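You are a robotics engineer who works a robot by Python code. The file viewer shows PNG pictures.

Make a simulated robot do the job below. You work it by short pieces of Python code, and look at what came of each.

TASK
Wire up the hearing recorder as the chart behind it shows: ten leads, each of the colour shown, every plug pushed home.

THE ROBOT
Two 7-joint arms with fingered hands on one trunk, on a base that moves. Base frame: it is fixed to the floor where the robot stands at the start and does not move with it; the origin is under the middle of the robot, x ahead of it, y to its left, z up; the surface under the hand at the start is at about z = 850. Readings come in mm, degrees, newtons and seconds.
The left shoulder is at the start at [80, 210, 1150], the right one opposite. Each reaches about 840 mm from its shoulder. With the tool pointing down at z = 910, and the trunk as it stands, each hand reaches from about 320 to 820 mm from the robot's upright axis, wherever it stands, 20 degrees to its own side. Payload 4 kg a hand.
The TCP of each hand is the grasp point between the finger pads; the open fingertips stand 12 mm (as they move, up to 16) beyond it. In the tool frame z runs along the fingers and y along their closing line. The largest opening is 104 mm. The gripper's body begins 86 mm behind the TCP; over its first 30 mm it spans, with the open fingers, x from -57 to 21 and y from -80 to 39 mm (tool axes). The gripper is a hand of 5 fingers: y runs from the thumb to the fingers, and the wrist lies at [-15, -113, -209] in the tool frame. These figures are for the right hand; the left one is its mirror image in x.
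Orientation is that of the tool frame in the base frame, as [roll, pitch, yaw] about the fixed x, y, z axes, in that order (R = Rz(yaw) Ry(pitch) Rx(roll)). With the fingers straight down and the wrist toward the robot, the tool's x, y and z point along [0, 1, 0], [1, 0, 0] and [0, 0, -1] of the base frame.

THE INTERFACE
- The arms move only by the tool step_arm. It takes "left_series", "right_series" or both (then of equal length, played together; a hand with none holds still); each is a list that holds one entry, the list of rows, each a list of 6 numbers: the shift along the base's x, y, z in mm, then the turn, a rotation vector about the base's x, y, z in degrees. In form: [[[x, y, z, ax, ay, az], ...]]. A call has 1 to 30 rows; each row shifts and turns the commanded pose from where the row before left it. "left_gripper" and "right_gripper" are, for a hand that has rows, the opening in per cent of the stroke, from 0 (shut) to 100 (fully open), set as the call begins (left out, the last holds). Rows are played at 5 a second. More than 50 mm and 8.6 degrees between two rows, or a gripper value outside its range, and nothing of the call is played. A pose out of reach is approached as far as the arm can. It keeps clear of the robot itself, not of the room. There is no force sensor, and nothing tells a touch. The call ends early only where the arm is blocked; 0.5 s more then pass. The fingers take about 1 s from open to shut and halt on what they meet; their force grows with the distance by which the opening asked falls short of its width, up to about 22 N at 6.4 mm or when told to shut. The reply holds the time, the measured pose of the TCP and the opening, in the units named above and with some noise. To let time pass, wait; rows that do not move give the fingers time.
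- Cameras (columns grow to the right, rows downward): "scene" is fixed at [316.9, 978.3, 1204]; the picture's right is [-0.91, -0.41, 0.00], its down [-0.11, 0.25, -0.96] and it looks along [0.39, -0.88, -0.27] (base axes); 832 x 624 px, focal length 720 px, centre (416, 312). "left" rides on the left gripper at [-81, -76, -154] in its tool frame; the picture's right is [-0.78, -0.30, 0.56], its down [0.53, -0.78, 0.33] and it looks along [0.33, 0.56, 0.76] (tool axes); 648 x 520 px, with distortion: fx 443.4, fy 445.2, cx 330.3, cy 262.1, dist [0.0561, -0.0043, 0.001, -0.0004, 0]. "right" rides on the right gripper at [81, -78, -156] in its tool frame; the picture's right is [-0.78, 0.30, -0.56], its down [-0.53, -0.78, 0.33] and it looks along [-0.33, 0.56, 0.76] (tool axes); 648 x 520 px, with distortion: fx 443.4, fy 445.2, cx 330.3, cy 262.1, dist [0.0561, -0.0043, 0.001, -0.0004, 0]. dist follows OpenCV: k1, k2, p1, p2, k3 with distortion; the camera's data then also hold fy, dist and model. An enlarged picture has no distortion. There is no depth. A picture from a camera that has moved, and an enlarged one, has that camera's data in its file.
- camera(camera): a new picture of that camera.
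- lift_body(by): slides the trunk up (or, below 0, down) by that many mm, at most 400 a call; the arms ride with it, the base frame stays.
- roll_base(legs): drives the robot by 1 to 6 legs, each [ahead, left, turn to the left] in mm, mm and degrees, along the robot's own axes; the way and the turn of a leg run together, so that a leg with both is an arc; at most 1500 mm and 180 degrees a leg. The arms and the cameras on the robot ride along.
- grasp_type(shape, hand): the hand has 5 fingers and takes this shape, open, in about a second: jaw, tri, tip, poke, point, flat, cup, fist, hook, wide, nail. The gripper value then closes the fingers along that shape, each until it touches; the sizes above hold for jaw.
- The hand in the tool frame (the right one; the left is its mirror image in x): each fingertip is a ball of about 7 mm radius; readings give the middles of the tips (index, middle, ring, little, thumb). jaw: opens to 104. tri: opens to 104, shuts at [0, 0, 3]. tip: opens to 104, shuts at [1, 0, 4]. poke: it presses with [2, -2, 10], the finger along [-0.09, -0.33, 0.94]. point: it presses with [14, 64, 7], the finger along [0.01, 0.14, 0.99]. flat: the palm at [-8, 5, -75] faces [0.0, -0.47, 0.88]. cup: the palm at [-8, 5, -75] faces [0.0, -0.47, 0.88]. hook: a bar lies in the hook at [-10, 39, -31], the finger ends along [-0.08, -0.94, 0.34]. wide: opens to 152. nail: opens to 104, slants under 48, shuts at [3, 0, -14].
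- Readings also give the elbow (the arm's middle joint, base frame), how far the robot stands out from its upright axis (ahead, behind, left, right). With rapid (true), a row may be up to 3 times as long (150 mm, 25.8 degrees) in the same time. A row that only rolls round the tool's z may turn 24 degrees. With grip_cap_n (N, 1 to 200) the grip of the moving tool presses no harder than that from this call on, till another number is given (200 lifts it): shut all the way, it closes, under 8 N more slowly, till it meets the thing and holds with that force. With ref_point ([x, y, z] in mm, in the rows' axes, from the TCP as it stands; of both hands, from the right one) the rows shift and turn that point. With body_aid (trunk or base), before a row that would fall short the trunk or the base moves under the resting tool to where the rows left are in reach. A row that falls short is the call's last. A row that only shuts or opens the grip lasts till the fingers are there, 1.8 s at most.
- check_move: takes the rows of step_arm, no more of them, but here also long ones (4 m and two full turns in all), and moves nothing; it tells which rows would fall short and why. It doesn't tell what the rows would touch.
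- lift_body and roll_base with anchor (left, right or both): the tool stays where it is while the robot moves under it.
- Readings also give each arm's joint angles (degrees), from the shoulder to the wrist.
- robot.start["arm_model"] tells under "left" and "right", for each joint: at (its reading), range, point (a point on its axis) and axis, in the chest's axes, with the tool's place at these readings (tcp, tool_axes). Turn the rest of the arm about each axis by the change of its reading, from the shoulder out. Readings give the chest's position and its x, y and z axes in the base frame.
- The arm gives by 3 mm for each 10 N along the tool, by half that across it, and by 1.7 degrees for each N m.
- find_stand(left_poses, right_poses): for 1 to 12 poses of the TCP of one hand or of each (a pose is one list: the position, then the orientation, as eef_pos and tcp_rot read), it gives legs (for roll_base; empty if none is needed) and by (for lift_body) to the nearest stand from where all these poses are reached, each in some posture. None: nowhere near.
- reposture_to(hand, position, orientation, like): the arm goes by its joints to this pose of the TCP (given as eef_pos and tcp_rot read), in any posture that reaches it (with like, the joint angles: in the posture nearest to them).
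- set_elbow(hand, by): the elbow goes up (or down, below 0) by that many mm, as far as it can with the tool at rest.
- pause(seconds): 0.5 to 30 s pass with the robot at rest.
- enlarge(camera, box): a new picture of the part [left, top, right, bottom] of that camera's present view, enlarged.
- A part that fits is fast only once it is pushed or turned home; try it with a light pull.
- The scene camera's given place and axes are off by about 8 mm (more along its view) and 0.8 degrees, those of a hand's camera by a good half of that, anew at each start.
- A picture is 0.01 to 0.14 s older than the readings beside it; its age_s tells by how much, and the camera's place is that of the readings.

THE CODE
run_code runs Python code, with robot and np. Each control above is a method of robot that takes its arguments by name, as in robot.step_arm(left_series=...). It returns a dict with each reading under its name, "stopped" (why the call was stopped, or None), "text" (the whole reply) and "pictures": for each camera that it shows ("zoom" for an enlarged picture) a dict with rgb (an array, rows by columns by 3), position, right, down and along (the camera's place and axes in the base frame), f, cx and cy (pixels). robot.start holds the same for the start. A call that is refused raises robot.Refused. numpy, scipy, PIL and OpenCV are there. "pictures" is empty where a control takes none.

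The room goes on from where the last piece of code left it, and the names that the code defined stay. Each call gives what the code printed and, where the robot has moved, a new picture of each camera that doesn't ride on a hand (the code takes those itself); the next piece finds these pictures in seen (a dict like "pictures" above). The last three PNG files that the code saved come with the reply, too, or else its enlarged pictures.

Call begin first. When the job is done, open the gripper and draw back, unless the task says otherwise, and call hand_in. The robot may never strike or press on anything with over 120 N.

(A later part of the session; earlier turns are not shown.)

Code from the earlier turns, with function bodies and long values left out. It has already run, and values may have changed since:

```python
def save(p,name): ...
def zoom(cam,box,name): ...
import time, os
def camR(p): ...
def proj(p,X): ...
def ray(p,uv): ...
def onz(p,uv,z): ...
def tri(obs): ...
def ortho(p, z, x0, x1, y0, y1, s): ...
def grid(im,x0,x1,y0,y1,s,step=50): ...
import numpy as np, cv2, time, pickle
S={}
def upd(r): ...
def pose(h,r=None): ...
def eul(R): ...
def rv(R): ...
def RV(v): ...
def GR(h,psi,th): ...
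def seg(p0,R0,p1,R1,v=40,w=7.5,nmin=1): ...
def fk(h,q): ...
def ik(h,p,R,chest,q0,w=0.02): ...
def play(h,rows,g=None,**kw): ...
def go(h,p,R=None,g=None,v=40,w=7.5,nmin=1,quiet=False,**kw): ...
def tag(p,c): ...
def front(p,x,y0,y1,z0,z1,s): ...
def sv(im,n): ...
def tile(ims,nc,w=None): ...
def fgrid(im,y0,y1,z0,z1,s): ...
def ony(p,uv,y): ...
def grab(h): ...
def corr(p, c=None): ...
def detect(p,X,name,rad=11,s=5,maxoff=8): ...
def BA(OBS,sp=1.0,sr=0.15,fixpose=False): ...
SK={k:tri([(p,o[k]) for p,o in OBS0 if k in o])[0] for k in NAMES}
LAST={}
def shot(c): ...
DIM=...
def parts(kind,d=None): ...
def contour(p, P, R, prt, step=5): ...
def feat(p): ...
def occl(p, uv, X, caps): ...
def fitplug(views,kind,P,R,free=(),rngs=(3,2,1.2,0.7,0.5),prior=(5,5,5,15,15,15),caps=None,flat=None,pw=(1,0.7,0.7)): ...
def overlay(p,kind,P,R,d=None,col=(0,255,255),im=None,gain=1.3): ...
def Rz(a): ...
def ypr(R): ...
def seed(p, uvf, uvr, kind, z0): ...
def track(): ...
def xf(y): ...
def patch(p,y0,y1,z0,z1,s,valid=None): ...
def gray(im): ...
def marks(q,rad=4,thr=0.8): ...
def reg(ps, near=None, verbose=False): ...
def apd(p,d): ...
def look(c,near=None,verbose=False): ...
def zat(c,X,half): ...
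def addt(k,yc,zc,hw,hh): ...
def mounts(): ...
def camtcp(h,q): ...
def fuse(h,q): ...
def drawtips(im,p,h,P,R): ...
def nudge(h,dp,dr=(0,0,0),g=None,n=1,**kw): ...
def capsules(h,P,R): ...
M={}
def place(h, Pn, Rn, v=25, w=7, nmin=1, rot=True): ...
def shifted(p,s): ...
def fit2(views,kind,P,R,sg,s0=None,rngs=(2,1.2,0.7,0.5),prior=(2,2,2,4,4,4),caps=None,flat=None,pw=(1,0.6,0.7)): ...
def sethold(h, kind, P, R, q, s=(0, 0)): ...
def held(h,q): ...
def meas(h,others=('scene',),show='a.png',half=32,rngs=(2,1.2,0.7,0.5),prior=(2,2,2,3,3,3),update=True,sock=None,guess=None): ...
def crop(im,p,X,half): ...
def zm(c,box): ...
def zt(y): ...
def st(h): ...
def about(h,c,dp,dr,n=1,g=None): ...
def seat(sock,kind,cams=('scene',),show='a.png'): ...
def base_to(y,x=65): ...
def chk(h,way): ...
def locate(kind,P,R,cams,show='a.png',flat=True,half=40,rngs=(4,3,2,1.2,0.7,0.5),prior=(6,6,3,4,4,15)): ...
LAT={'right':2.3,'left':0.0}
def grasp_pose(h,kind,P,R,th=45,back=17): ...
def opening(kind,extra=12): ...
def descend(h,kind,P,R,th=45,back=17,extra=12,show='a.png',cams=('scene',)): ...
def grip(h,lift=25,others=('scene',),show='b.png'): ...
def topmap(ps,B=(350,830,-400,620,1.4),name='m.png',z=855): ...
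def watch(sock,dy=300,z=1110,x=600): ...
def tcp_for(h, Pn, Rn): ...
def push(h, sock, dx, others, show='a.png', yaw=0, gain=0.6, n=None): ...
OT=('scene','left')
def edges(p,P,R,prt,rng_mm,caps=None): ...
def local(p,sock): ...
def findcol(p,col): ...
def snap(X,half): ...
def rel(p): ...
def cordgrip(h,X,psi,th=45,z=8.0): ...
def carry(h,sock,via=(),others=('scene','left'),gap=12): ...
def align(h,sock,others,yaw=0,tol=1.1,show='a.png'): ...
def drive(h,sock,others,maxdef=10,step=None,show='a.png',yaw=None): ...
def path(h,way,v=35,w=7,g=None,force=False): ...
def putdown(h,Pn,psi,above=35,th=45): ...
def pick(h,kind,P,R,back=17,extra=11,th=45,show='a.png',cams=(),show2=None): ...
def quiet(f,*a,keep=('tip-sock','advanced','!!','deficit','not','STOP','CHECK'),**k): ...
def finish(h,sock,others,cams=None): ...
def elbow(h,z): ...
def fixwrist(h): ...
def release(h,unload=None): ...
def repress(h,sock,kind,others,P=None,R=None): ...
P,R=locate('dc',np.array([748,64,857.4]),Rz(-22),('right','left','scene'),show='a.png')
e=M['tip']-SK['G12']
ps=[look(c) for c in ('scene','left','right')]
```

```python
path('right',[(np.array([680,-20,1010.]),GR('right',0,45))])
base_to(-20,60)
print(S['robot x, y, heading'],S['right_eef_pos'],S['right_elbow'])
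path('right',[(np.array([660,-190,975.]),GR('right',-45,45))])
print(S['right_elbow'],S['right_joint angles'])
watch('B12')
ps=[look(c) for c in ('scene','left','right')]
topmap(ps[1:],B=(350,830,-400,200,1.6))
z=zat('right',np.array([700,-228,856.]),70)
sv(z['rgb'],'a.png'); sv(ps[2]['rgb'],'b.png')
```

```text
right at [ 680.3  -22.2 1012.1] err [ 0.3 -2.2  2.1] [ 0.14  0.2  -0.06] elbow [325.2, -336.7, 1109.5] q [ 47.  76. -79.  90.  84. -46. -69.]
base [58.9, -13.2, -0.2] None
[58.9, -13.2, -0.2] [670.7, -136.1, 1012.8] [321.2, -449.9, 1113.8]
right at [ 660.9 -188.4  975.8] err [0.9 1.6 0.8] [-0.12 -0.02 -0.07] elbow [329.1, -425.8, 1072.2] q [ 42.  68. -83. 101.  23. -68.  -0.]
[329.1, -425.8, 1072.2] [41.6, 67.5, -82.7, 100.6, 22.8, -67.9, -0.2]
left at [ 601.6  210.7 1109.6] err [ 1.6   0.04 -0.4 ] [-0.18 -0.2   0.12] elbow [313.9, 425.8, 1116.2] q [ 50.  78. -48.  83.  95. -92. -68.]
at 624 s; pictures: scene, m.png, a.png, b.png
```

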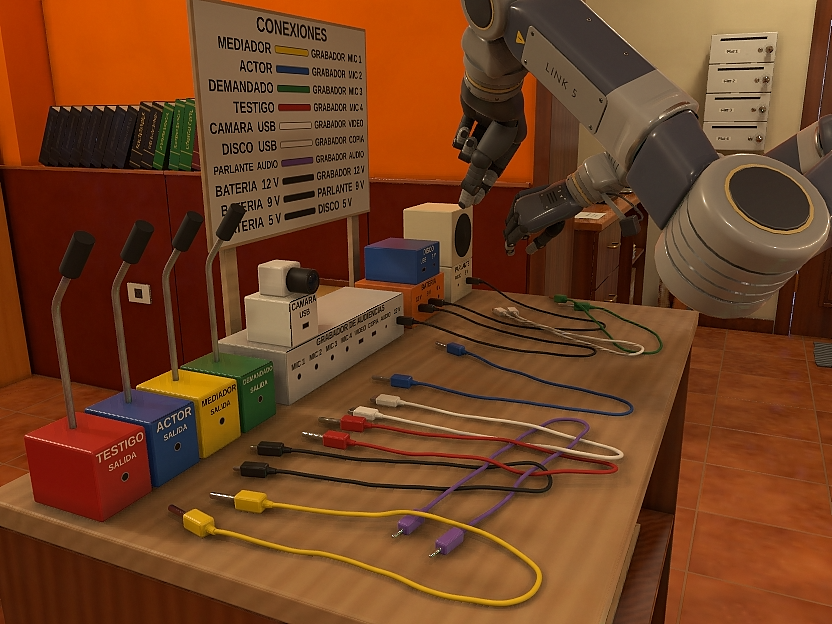

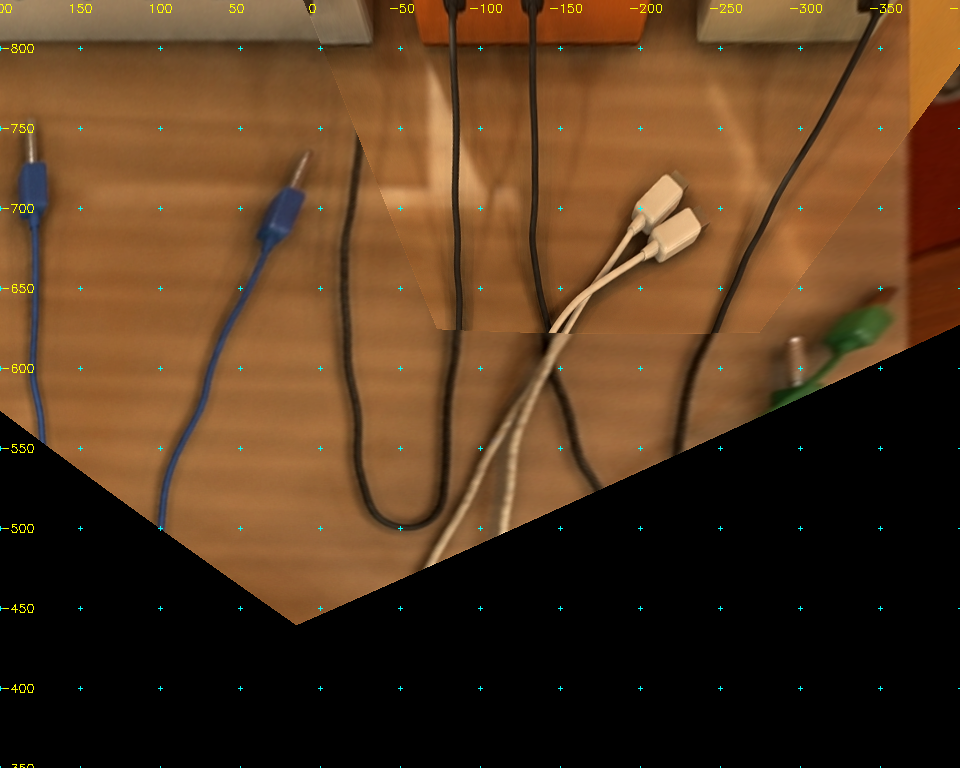

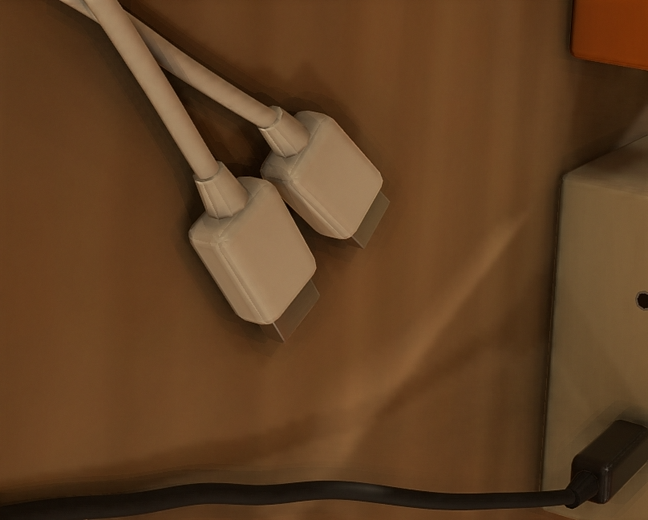

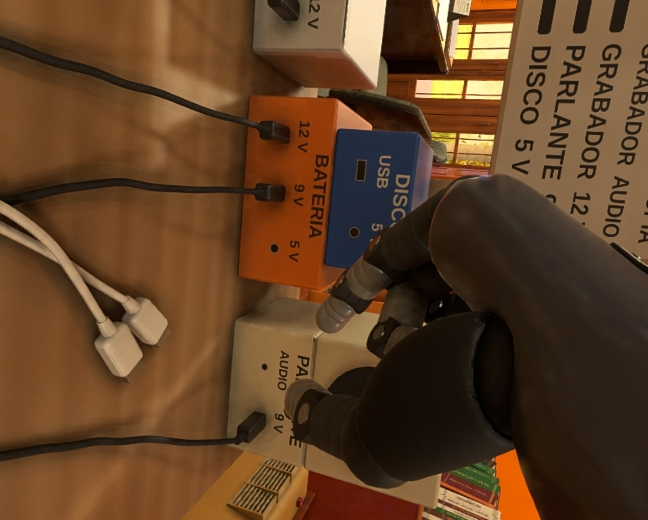

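```python
PA,RA=locate('usb',np.array([692,-236,zt(-230)+5.1]),Rz(-55),('right','left'),show='a.png')
PB,RB=locate('usb',np.array([714,-221,zt(-230)+5.1]),Rz(-45),('right','left'),show='b.png')
print(PA,ypr(RA),PB,ypr(RB))
print(grasp_pose('right','usb',PB,RB,45,14),opening('usb',11))
```

```text
plug [ 690.4  -231.93  855.63] [-57.58  -0.16  -2.05] [(82, 87), (76, 90)] sh [-0.87  0.04  0.48 -0.51] above table -0.94
plug [ 711.43 -219.35  855.64] [-44.35   0.01   0.13] [(74, 84), (77, 90)] sh [-0.67  0.05  0.32 -0.21] above table -0.91
[ 690.4  -231.93  855.63] [-57.58  -0.16  -2.05] [ 711.43 -219.35  855.64] [-44.35   0.01   0.13]
(array([ 701.3 , -206.23,  860.03]), array([[-0.51,  0.7 ,  0.51],
       [ 0.49,  0.72, -0.49],
       [-0.71,  0.  , -0.71]])) 27.115384615384613
at 624 s; pictures: a.png, b.png
```

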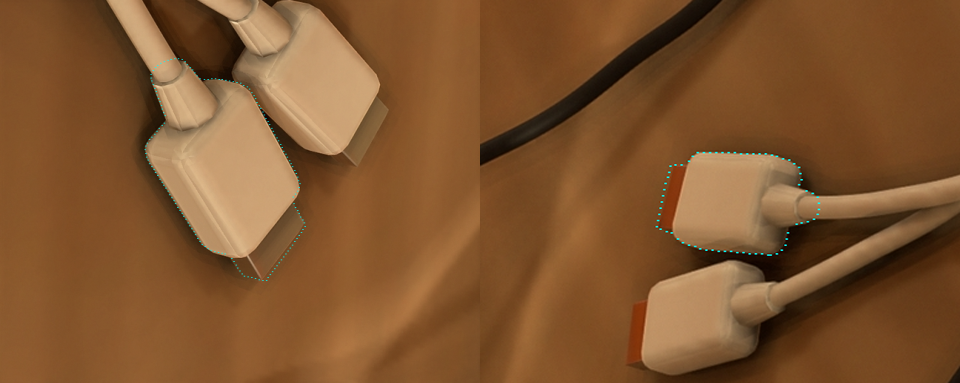

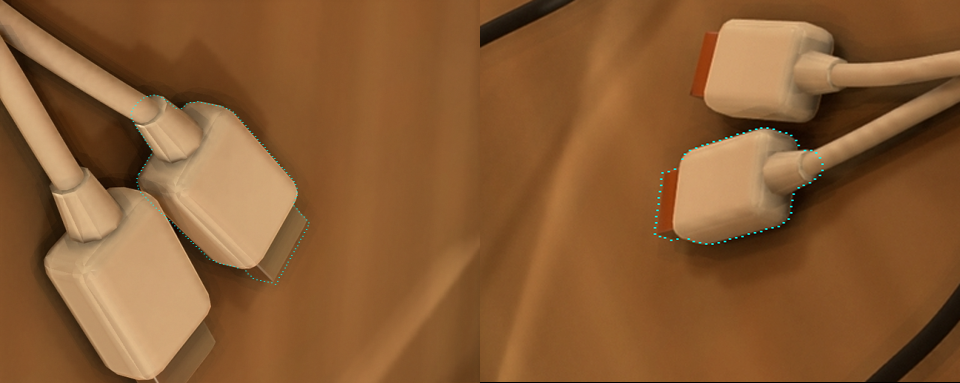

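```python
h='right'
T,G=grasp_pose(h,'usb',PB,RB,45,14)
T=T+G[:,1]*12; T[2]=869.0
path(h,[(T+[0,0,45],G),(T+[0,0,10],G)],v=25,g=27)
q=look(h,T); Pt,Rt=fuse(h,q); print(Pt-T,S['right_fingertips'])
d=T-Pt; nudge(h,[d[0],d[1],d[2]+3],n=2)
q=look(h,T); Pt,Rt=fuse(h,q); print(Pt-T)
z1=zat('right',T,45)['rgb']; z2=zat('left',T,45)['rgb']
sv(tile([z1,z2],2,600),'a.png')
```

```text
right at [ 708.1 -198.2  878.1] err [-1.59 -0.55 -0.9 ] [-0.32  0.18 -0.3 ] elbow [325.0, -405.6, 1034.9] q [ 39.  59. -88.  83.  14. -51.  -0.]
[ 0.19 -1.1   7.97] [[0.2, 21.2, 3.4], [-9.6, -3.3, -46.9], [-23.9, -7.3, -55.7], [-35.1, -7.5, -62.3], [0.2, -21.4, 2.7]]
[-0.31  0.7   2.9 ]
at 627 s; pictures: scene, a.png
```

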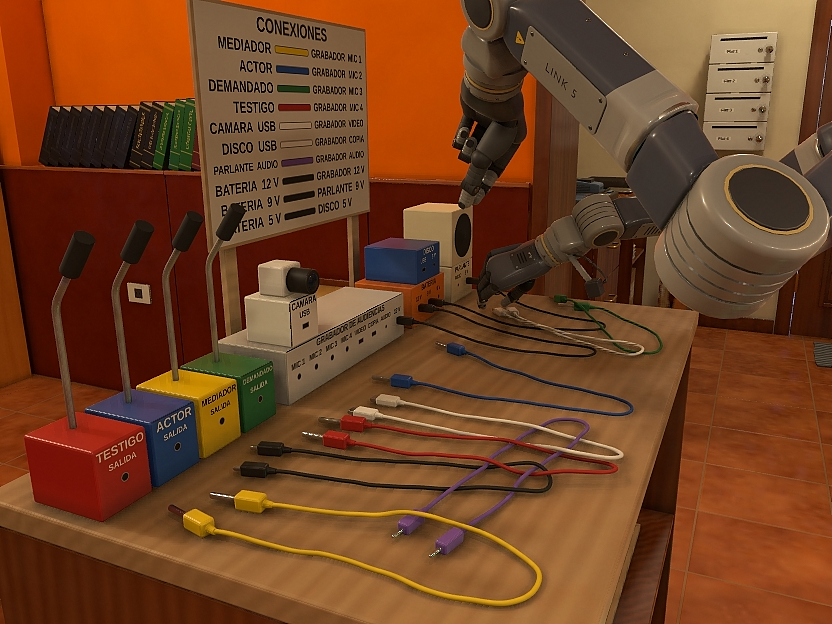

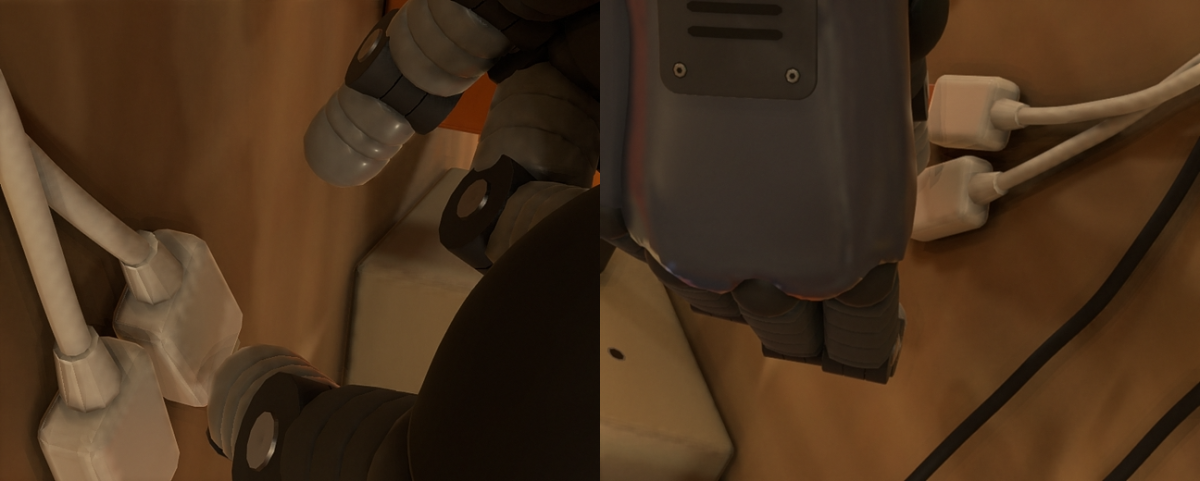

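```python
nudge(h,[0,0,-3.3],n=2)
nudge(h,G[:,1]*22,n=6)
z1=zat('right',T,45)['rgb']
nudge(h,[0,0,25],n=2)
path(h,[(np.array([660,-190,975.]),GR('right',-45,45))])
look('right'); z2=zat('right',np.array([700,-215,856.]),60)['rgb']
sv(tile([z1,z2],2,600),'a.png')
```

```text
right at [ 662.5 -193.3  972.2] err [ 2.5 -3.3 -2.8] [-0.19 -0.09  0.43] elbow [324.4, -427.4, 1069.2] q [ 42.  67. -83. 100.  23. -67.  -1.]
at 631 s; pictures: scene, a.png
```

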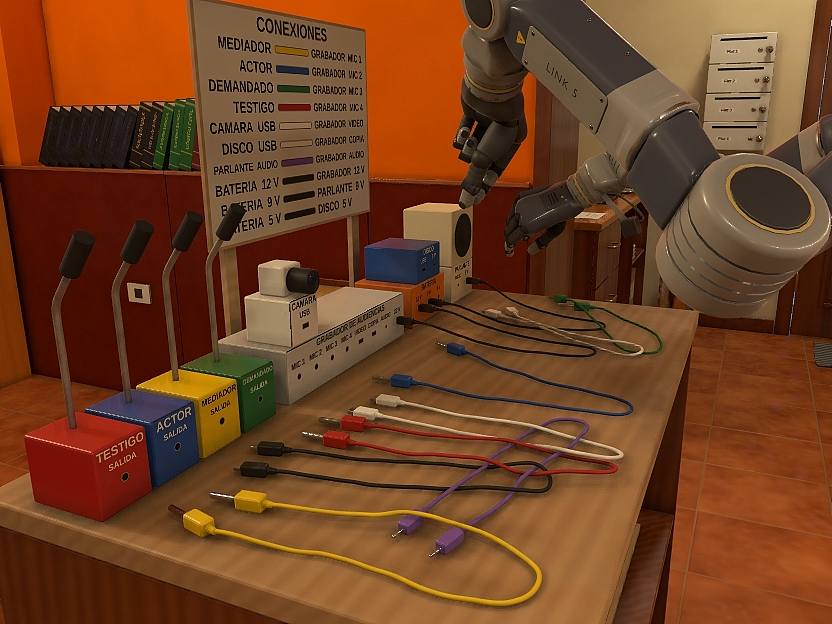

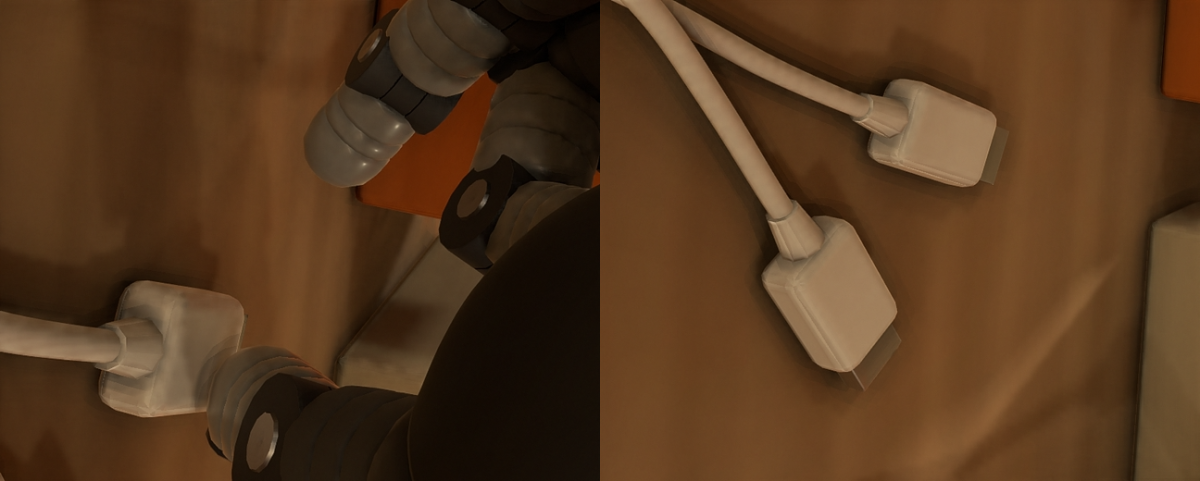

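```python
path(h,[(np.array([650,-120,1000.]),GR(h,-22,45))])
base_to(190,60)
watch('MIC2')
path(h,[(np.array([660,35,968.]),GR(h,-22,45))])
P,R=locate('jack',np.array([708,16,zt(20)+7.2]),Rz(-22),('right','left','scene'))
```

```text
right at [ 651.  -117.1 1001. ] err [1.  2.9 1. ] [ 0.32  0.41 -0.26] elbow [333.4, -429.1, 1097.0] q [ 41.  73. -82. 102.  42. -55. -18.]
base [59.0, 183.9, -0.3] None
left at [ 599.9  534.  1107.7] err [-0.1  -0.85 -2.3 ] [-0.09 -0.1  -0.04] elbow [285.4, 646.6, 1122.4] q [  57.   79.  -44.   68.   98. -100.  -86.]
right at [660.   34.2 970.3] err [ 0.  -0.8  2.3] [-0.11 -0.28  0.2 ] elbow [303.1, -252.9, 1081.4] q [ 50.  69. -86. 100.  44. -47. -27.]
plug [706.52  20.55 857.68] [-23.21   0.07  -0.83] [(79, 89), (115, 136), (97, 121)] sh [-0.48 -0.26  0.34  0.08 -0.48 -0.06] above table -0.68
at 638 s; pictures: scene, a.png
```

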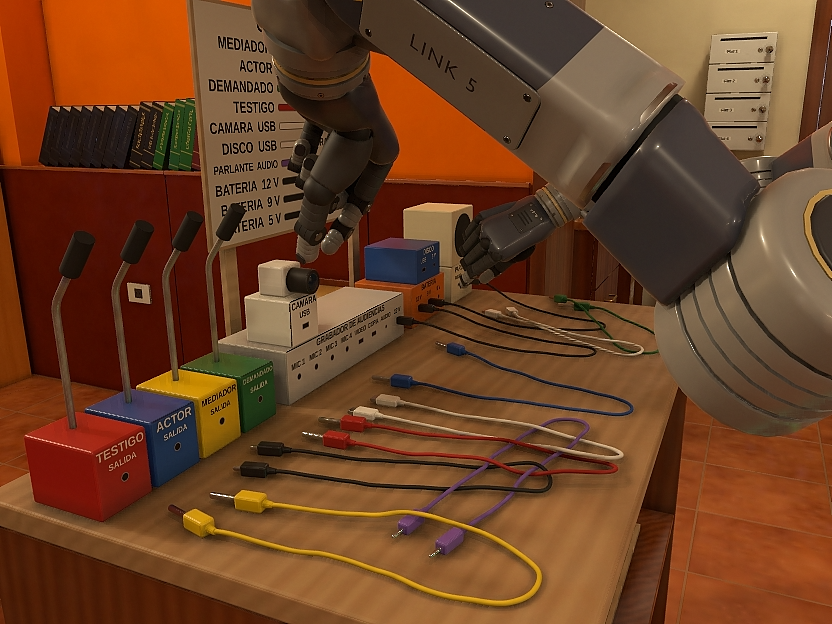

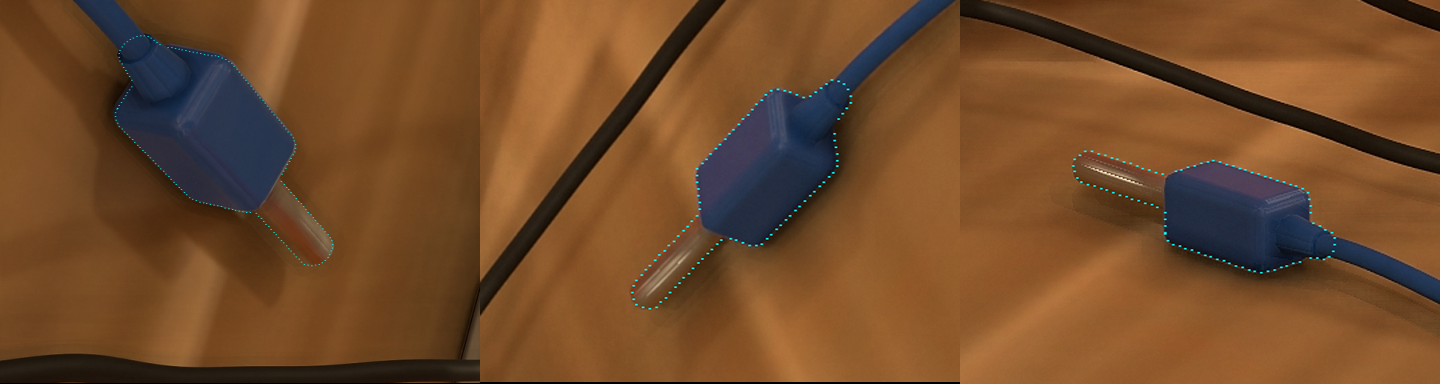

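```python
quiet(pick,h,'jack',P,R,show=None)
print(S['right_gripper_width'])
nudge(h,[0,0,16],n=2); nudge(h,[0,0,50],n=3)
carry(h,'MIC2',via=[([690,120,940],None)])
e=quiet(align,h,'MIC2',OT,yaw=2,show='m.png'); print(e)
```

```text
ypr [-23.49   0.13  -2.18] [(41, 42)] w 9.8
9.8
right at [750.6 238.1 883.5] err [0.76 2.15 0.07] [ 0.39 -0.28 -0.19] elbow [408.8, -102.7, 1084.8] q [ 11.  69. -87.  54.  80. -23. -68.]
ypr [-0.78 -0.23  0.96] [(33, 36), (59, 74), (55, 78)] w 9.8 tip-sock [-9.89  3.54 -2.53] front-sock [-39.39   3.94  -2.64]
ypr [2.68 0.14 0.01] [(40, 40), (84, 99), (57, 79)] w 9.8 tip-sock [-2.54  0.95 -0.25] front-sock [-32.01  -0.43  -0.18]
[-2.54  0.95 -0.25]
at 649 s; pictures: scene, m.png
```

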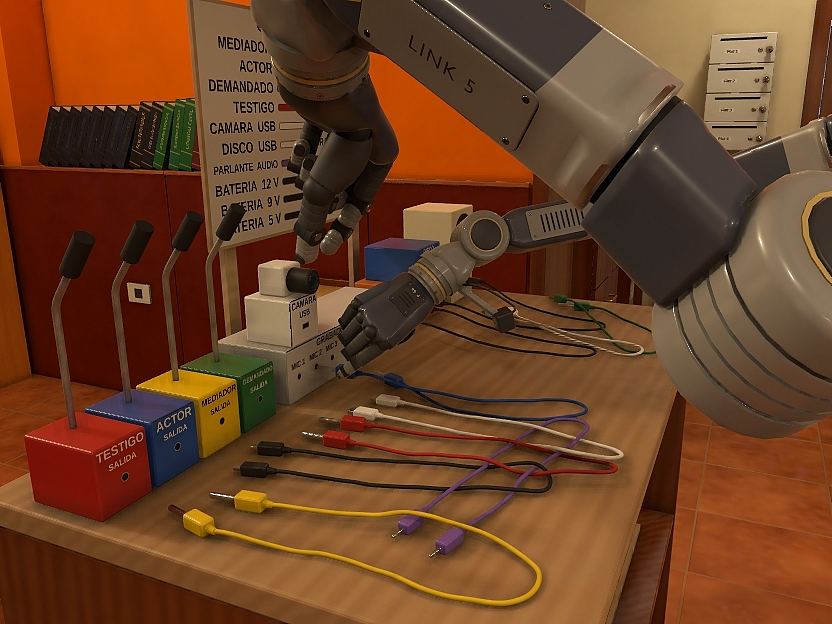

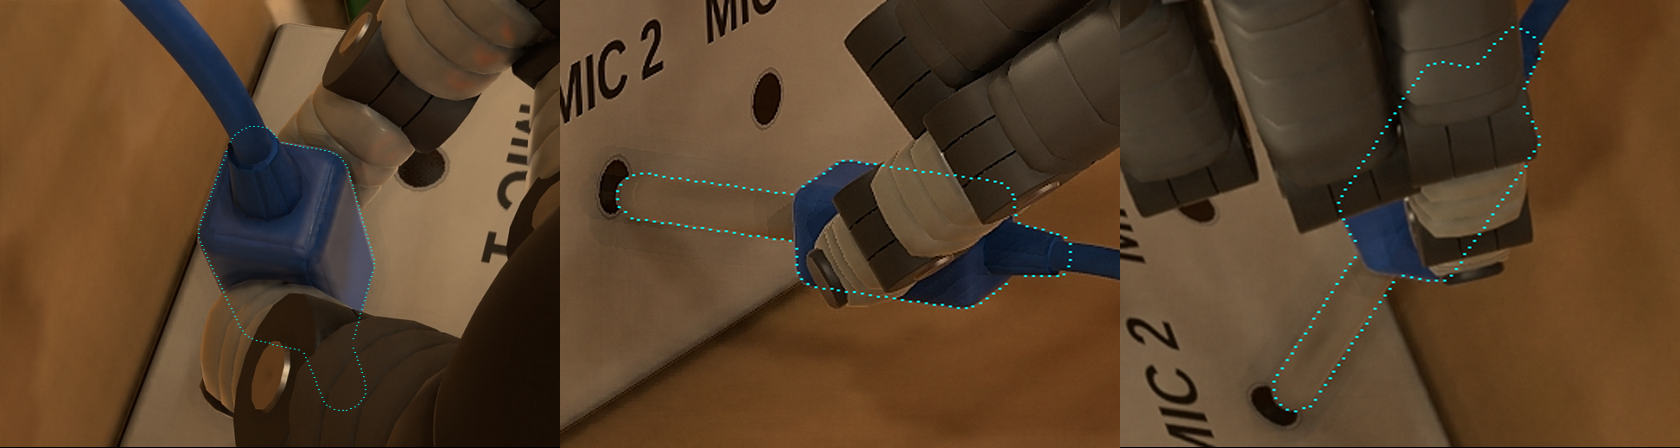

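```python
finish(h,'MIC2',OT,cams=OT+('right',))
```

```text
ypr [ 2.7  -1.79 -0.47] [(36, 37), (69, 76), (57, 66)] w 9.9 tip-sock [4.67 0.26 0.31] front-sock [-24.78  -1.13  -0.61] advanced 7.2 of 7.0, deficit 0.0
ypr [ 1.25 -1.85  1.17] [(43, 44), (65, 75), (60, 62)] w 9.6 tip-sock [ 9.   -0.23 -0.07] front-sock [-20.48  -0.87  -1.02] advanced 4.3 of 7.0, deficit 2.7
ypr [ 0.45 -0.97  2.11] [(44, 44), (54, 62), (44, 46)] w 9.7 tip-sock [16.57  0.07  0.06] front-sock [-12.93  -0.16  -0.44] advanced 7.5 of 7.0, deficit 2.1
ypr [-0.18  0.23  2.52] [(40, 40), (47, 58), (30, 37)] w 9.9 tip-sock [19.11  0.27  0.04] front-sock [-10.39   0.37   0.16] advanced 2.5 of 7.0, deficit 6.6
ypr [1.05 0.21 0.67] [(45, 45), (45, 50), (19, 24)] w 9.9 tip-sock [22.6   0.7   0.15] front-sock [-6.9   0.15  0.26] advanced 3.5 of 3.0, deficit 6.1
ypr [1.36 0.26 0.09] [(41, 42), (38, 49), (24, 29)] w 11.2 tip-sock [28.99  0.58 -0.03] front-sock [-0.5  -0.12  0.11] advanced 6.4 of 7.0, deficit 6.7
ypr [ 1.52  0.44 -0.51] [(40, 40), (26, 39), (16, 23)] w 11.8 tip-sock [29.29  0.78 -0.16] front-sock [-0.2  -0.    0.07] advanced 0.3 of 2.0, deficit 8.4
MIC2 front-sock [-0.36 -0.28  0.11] [ 0.39  0.23 -3.69] [(80, 90), (80, 84), (72, 75)] [(8, [-0.38, 0.17]), (7, [-0.16, -0.09]), (3, [-0.08, 0.07])]
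at 659 s; pictures: scene, b.png, a.png
```

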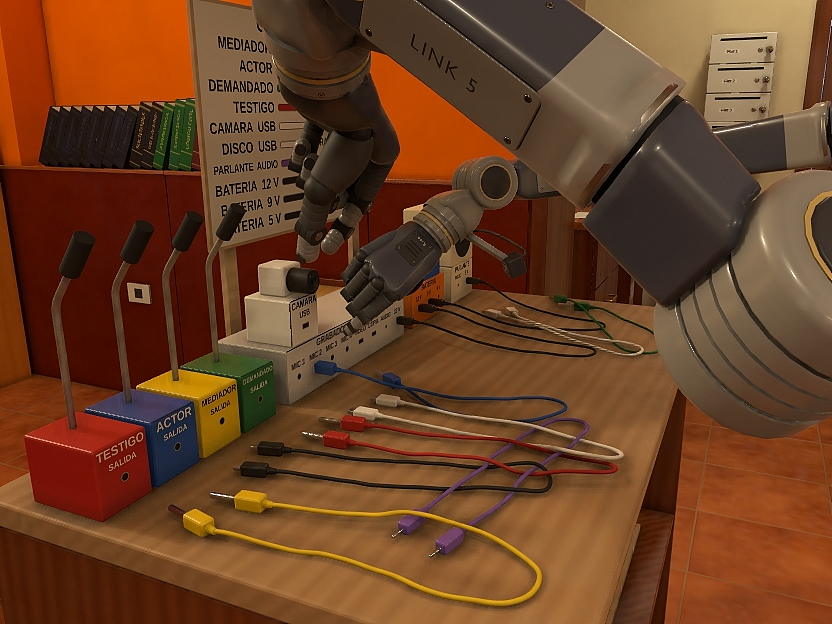

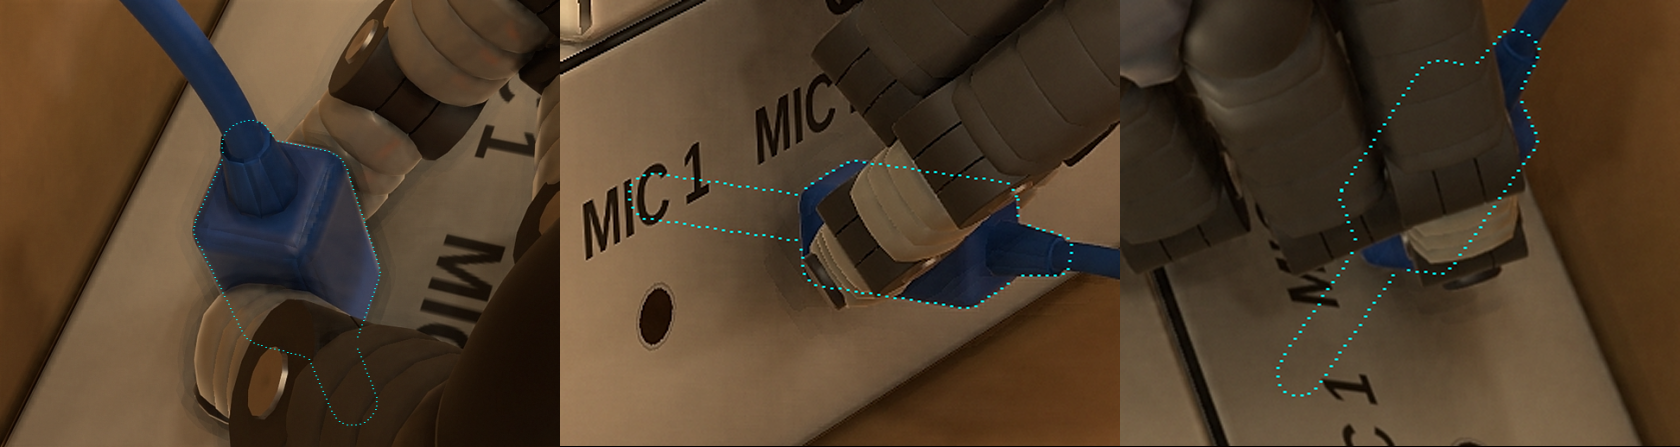

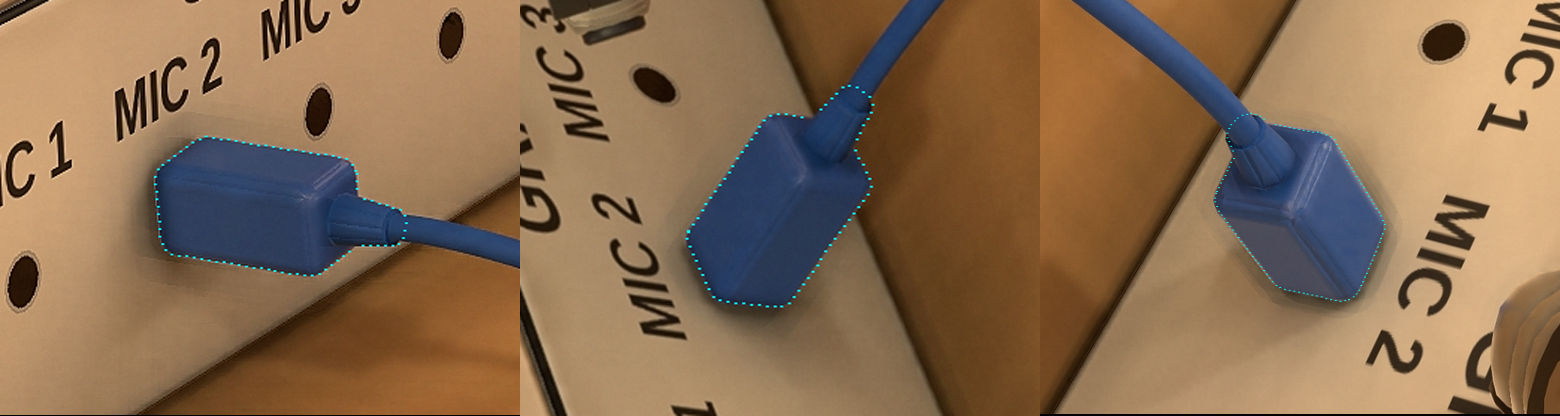

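```python
path(h,[(np.array([650,120,1010.]),GR(h,-20,45))])
base_to(0,60)
watch('G12')
path(h,[(np.array([655,-195,968.]),GR(h,-52,45))])
P,R=locate('usb',PA,RA,('right','left','scene'))
```

```text
right at [ 650.6  120.6 1010.4] err [0.6 0.6 0.4] [ 0.17  0.05 -0.06] elbow [368.3, -215.9, 1160.7] q [ 36.  84. -90. 100.  44. -50.  -7.]
base [57.9, 0.3, 0.2] None
left at [ 598.8  295.1 1107.5] err [-1.2   1.11 -2.5 ] [0.18 0.   0.38] elbow [296.6, 452.4, 1111.9] q [ 54.  78. -45.  77.  96. -97. -77.]
right at [ 654.6 -196.6  969.2] err [-0.4 -1.6  1.2] [-0.12 -0.01 -0.07] elbow [341.2, -422.7, 1123.7] q [ 44.  77. -92. 102.  24. -69.  15.]
plug [ 691.95 -232.64  855.65] [-56.39   0.15   0.11] [(75, 80), (60, 70), (42, 56)] sh [-0.97 -0.16  0.5  -0.26  0.02 -0.16] above table -0.91
at 665 s; pictures: scene, a.png
```

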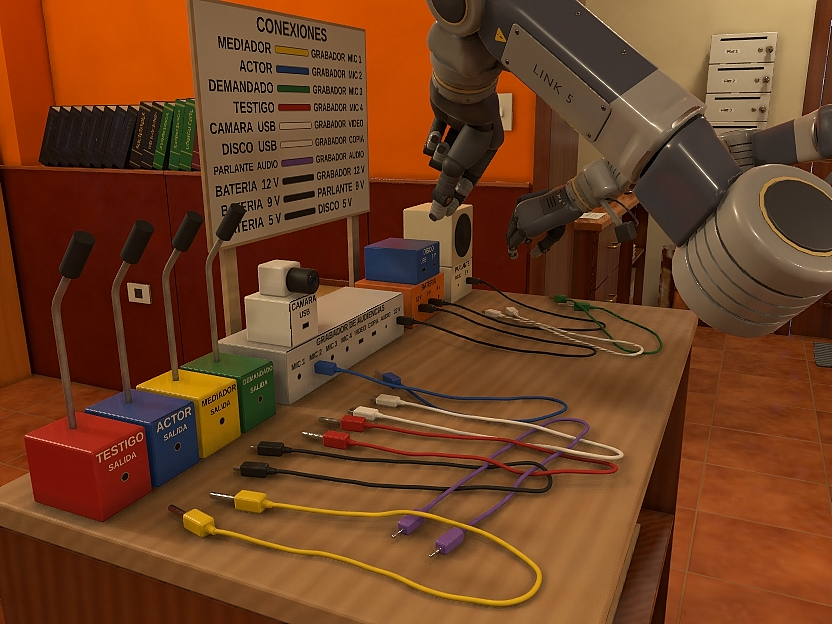

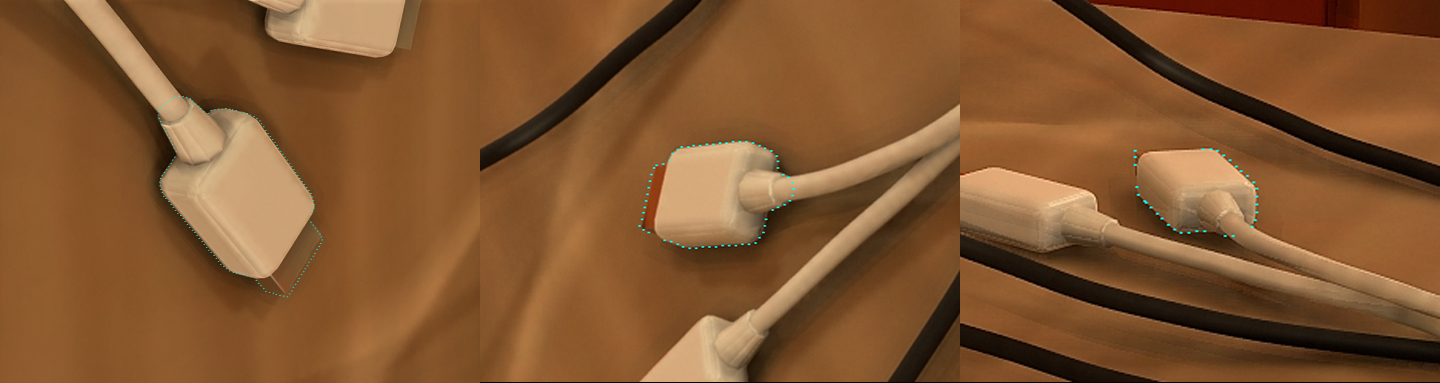

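```python
quiet(pick,h,'usb',P,R,show=None,extra=10)
nudge(h,[0,0,16],n=2); nudge(h,[0,0,60],n=3)
path(h,[(np.array([670,-110,960.]),GR(h,-25,45))],v=25)
base_to(60,60)
watch('COPIA')
carry(h,'COPIA',via=[([690,20,950],None)])
e=quiet(align,h,'COPIA',OT,yaw=1,show='m.png'); print(e)
```

```text
ypr [-57.81  -0.63  -3.4 ] [(39, 41)] w 11.0
right at [ 669.8 -108.   959.5] err [-0.2  2.  -0.5] [ 0.  -0.   0.1] elbow [355.5, -418.8, 1136.2] q [ 41.  80. -95.  98.  36. -45.  -4.]
base [63.4, 61.8, 0.2] None
left at [ 599.9  372.2 1109.6] err [-0.1  -2.08 -0.4 ] [0.09 0.   0.04] elbow [290.7, 515.1, 1114.6] q [ 55.  78. -45.  74.  97. -98. -80.]
right at [768.2  77.6 886.6] err [-0.07  1.94 -0.6 ] [0.12 0.03 0.15] elbow [411.5, -245.4, 1101.7] q [ 16.  73. -92.  52. 105. -22. -87.]
ypr [ 2.82 -1.16  1.61] [(38, 39), (37, 50), (24, 35)] w 11.3 tip-sock [-13.4    2.38  -0.39] front-sock [-22.99   1.91  -0.58]
ypr [0.93 0.75 1.59] [(28, 32), (46, 52), (39, 52)] w 11.3 tip-sock [-3.06 -0.1  -0.82] front-sock [-12.66  -0.25  -0.7 ]
[-3.06 -0.1  -0.82]
at 682 s; pictures: scene, m.png
```

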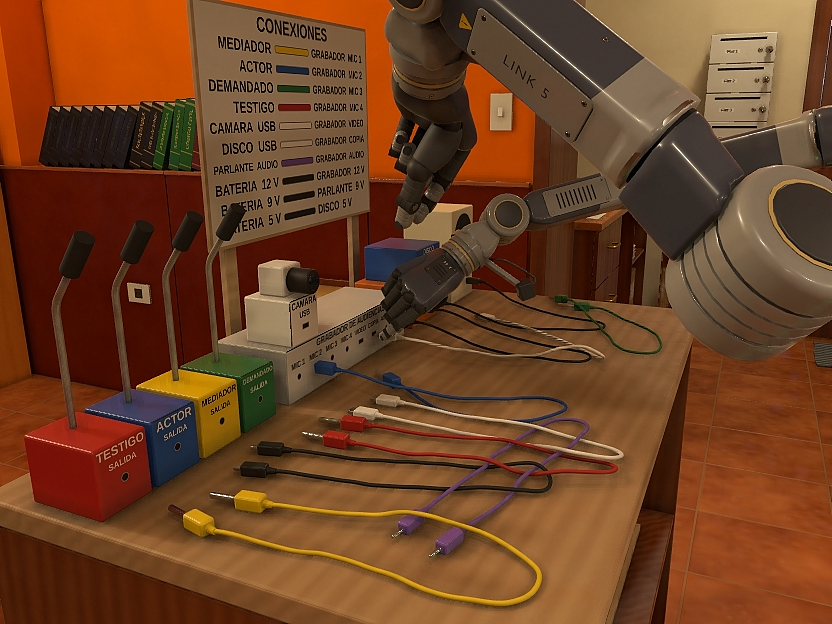

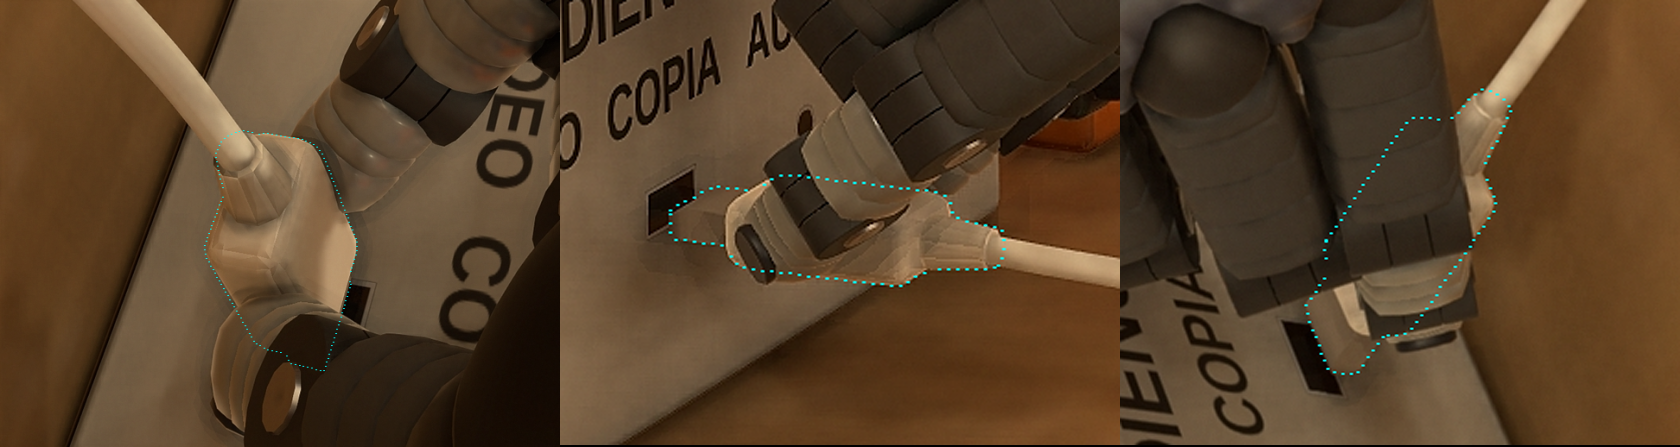

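```python
finish(h,'COPIA',OT,cams=OT+('right',))
```

```text
ypr [-2.73 -1.84  0.68] [(45, 47), (32, 45), (27, 32)] w 11.3 tip-sock [ 1.12 -0.44  0.74] front-sock [-8.46  0.02  0.43] advanced 4.2 of 5.5, deficit 1.3
ypr [-1.07  0.16  1.15] [(37, 41), (39, 44), (21, 27)] w 10.4 tip-sock [3.46 0.06 0.58] front-sock [-6.14  0.24  0.6 ] advanced 2.3 of 5.5, deficit 4.5
ypr [-1.27 -0.7  -0.91] [(47, 48), (23, 29), (23, 28)] w 10.3 tip-sock [ 8.3  -0.64  0.55] front-sock [-1.29 -0.42  0.43] advanced 4.8 of 5.5, deficit 5.1
ypr [-0.5  -0.59 -0.55] [(38, 40), (36, 39), (26, 34)] w 11.0 tip-sock [ 8.82 -0.39  0.62] front-sock [-0.78 -0.31  0.52] advanced 0.5 of 2.8, deficit 7.4
ypr [-0.57 -0.68 -1.11] [(45, 47), (27, 34), (22, 30)] w 11.0 tip-sock [ 8.8  -0.39  0.71] front-sock [-0.8 -0.3  0.6] advanced -0.0 of 2.3, deficit 9.7
COPIA front-sock [-0.61  0.04  0.31] [ 0.18 -0.61 -0.35] [(93, 103), (75, 111), (70, 92)] [(8, [-0.54, 0.23]), (6, [-0.16, -0.0]), (3, [-0.04, -0.02])]
at 691 s; pictures: scene, b.png, a.png
```

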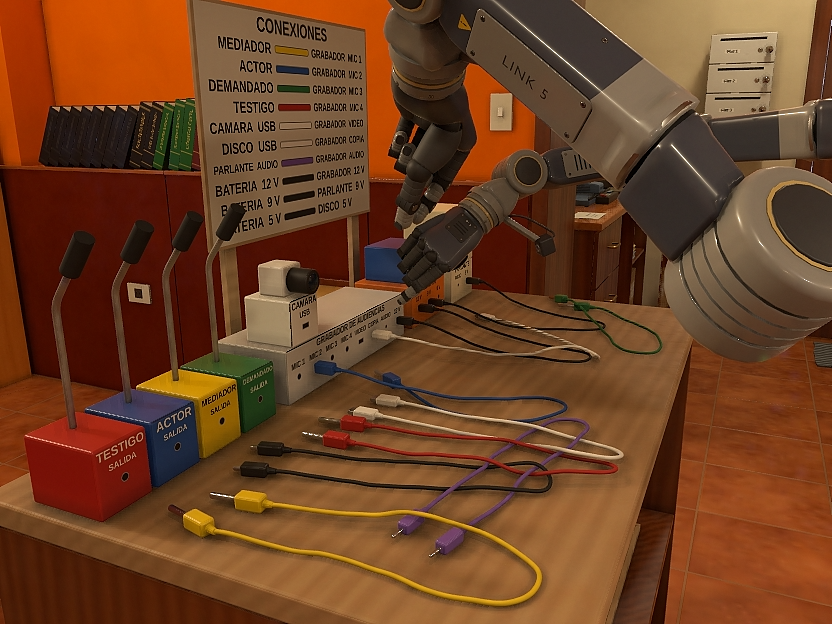

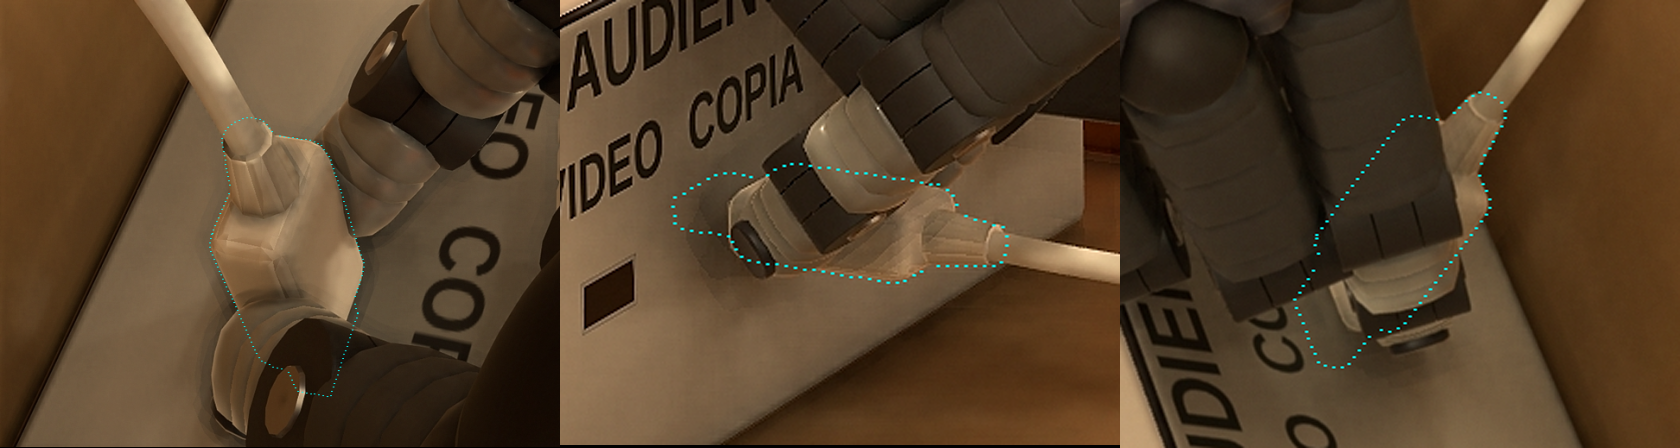

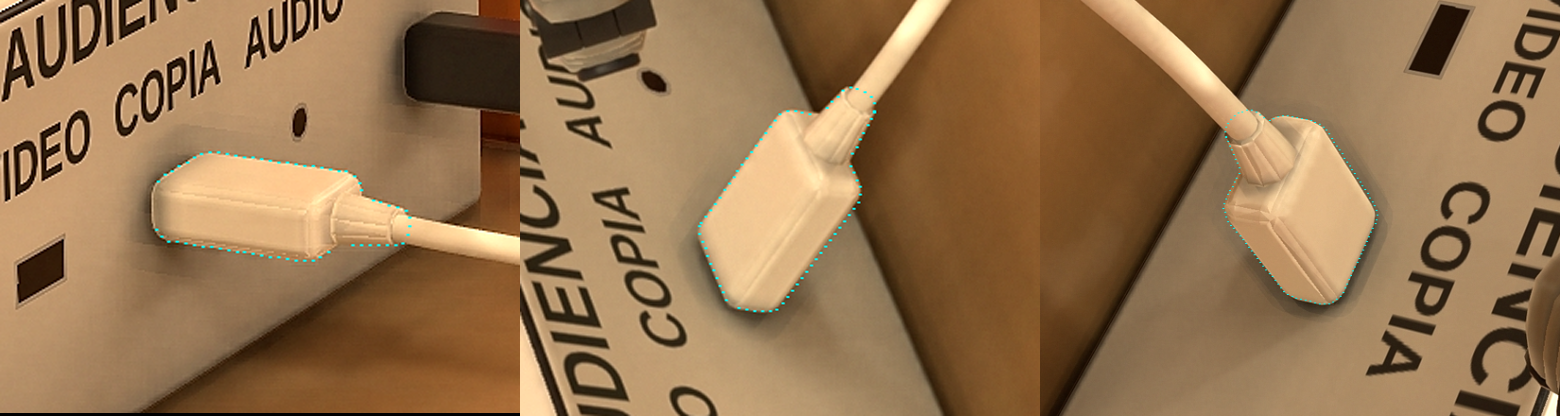

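```python
path(h,[(np.array([670,-20,1000.]),GR(h,-10,45))])
base_to(-40,60)
watch('DUSB')
path(h,[(np.array([665,-175,968.]),GR(h,-25,45))])
ps=[look(c) for c in ('left','right')]
topmap(ps,B=(450,830,-330,130,2))
```

```text
right at [ 668.4  -21.4 1002.2] err [-1.6 -1.4  2.2] [ 0.4  -0.17  0.02] elbow [355.2, -356.9, 1241.5] q [  40.   99. -104.   96.   63.  -24.  -16.]
base [54.5, -43.2, 0.0] None
left at [ 598.5  189.7 1109.4] err [-1.5  -0.63 -0.6 ] [ 0.27 -0.    0.03] elbow [315.2, 396.4, 1110.9] q [ 50.  78. -47.  83.  94. -93. -68.]
right at [ 664.6 -173.6  969.1] err [-0.4  1.4  1.1] [-0.06  0.03 -0.07] elbow [338.9, -474.2, 1181.1] q [  44.   88. -101.   99.   39.  -40.    2.]
at 697 s; pictures: scene, m.png
```

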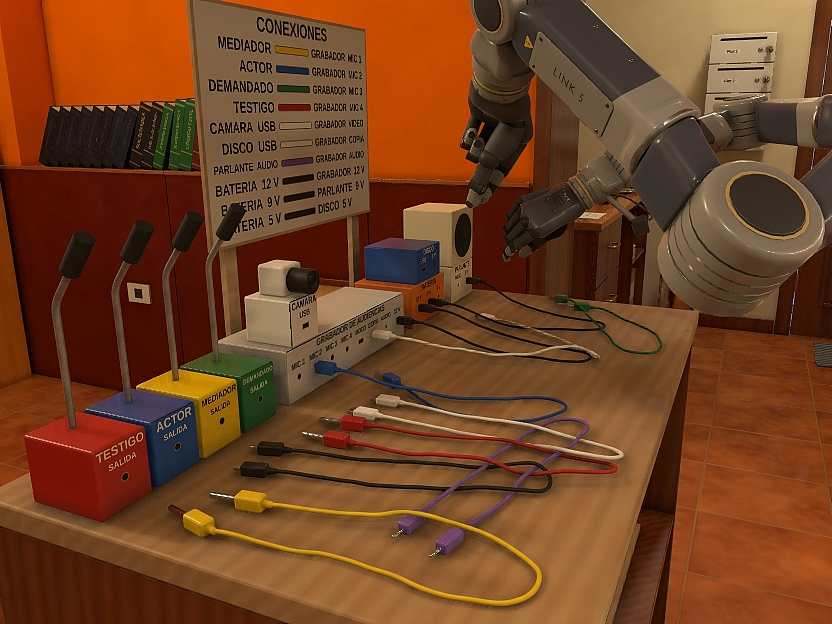

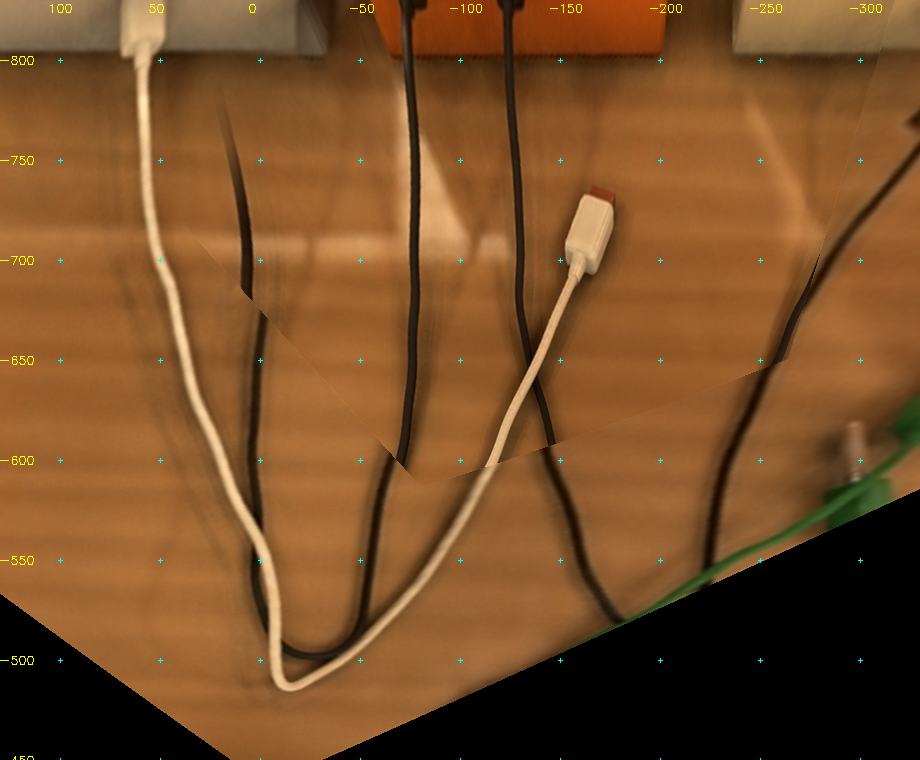

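```python
elbow(h,1085)
path(h,[(np.array([675,-160,968.]),GR(h,-15,45))])
P,R=locate('usb',np.array([728,-169,zt(-170)+4.5]),Rz(-15),('right','left'))
print(P,ypr(R))
```

```text
elbow [324.4, -470.4, 1094.9] [ 45.  72. -87.  99.  39. -50. -16.]
right at [ 675.3 -158.4  967.4] err [ 0.3  1.6 -0.6] [-0.08 -0.29  0.2 ] elbow [326.2, -475.8, 1110.3] q [ 45.  76. -89.  95.  53. -39. -31.]
plug [ 724.75 -168.96  855.59] [-20.65   0.36   2.56] [(63, 81), (106, 119)] sh [-0.8   0.12  0.31 -0.21] above table -0.89
[ 724.75 -168.96  855.59] [-20.65   0.36   2.56]
at 699 s; pictures: scene, a.png
```

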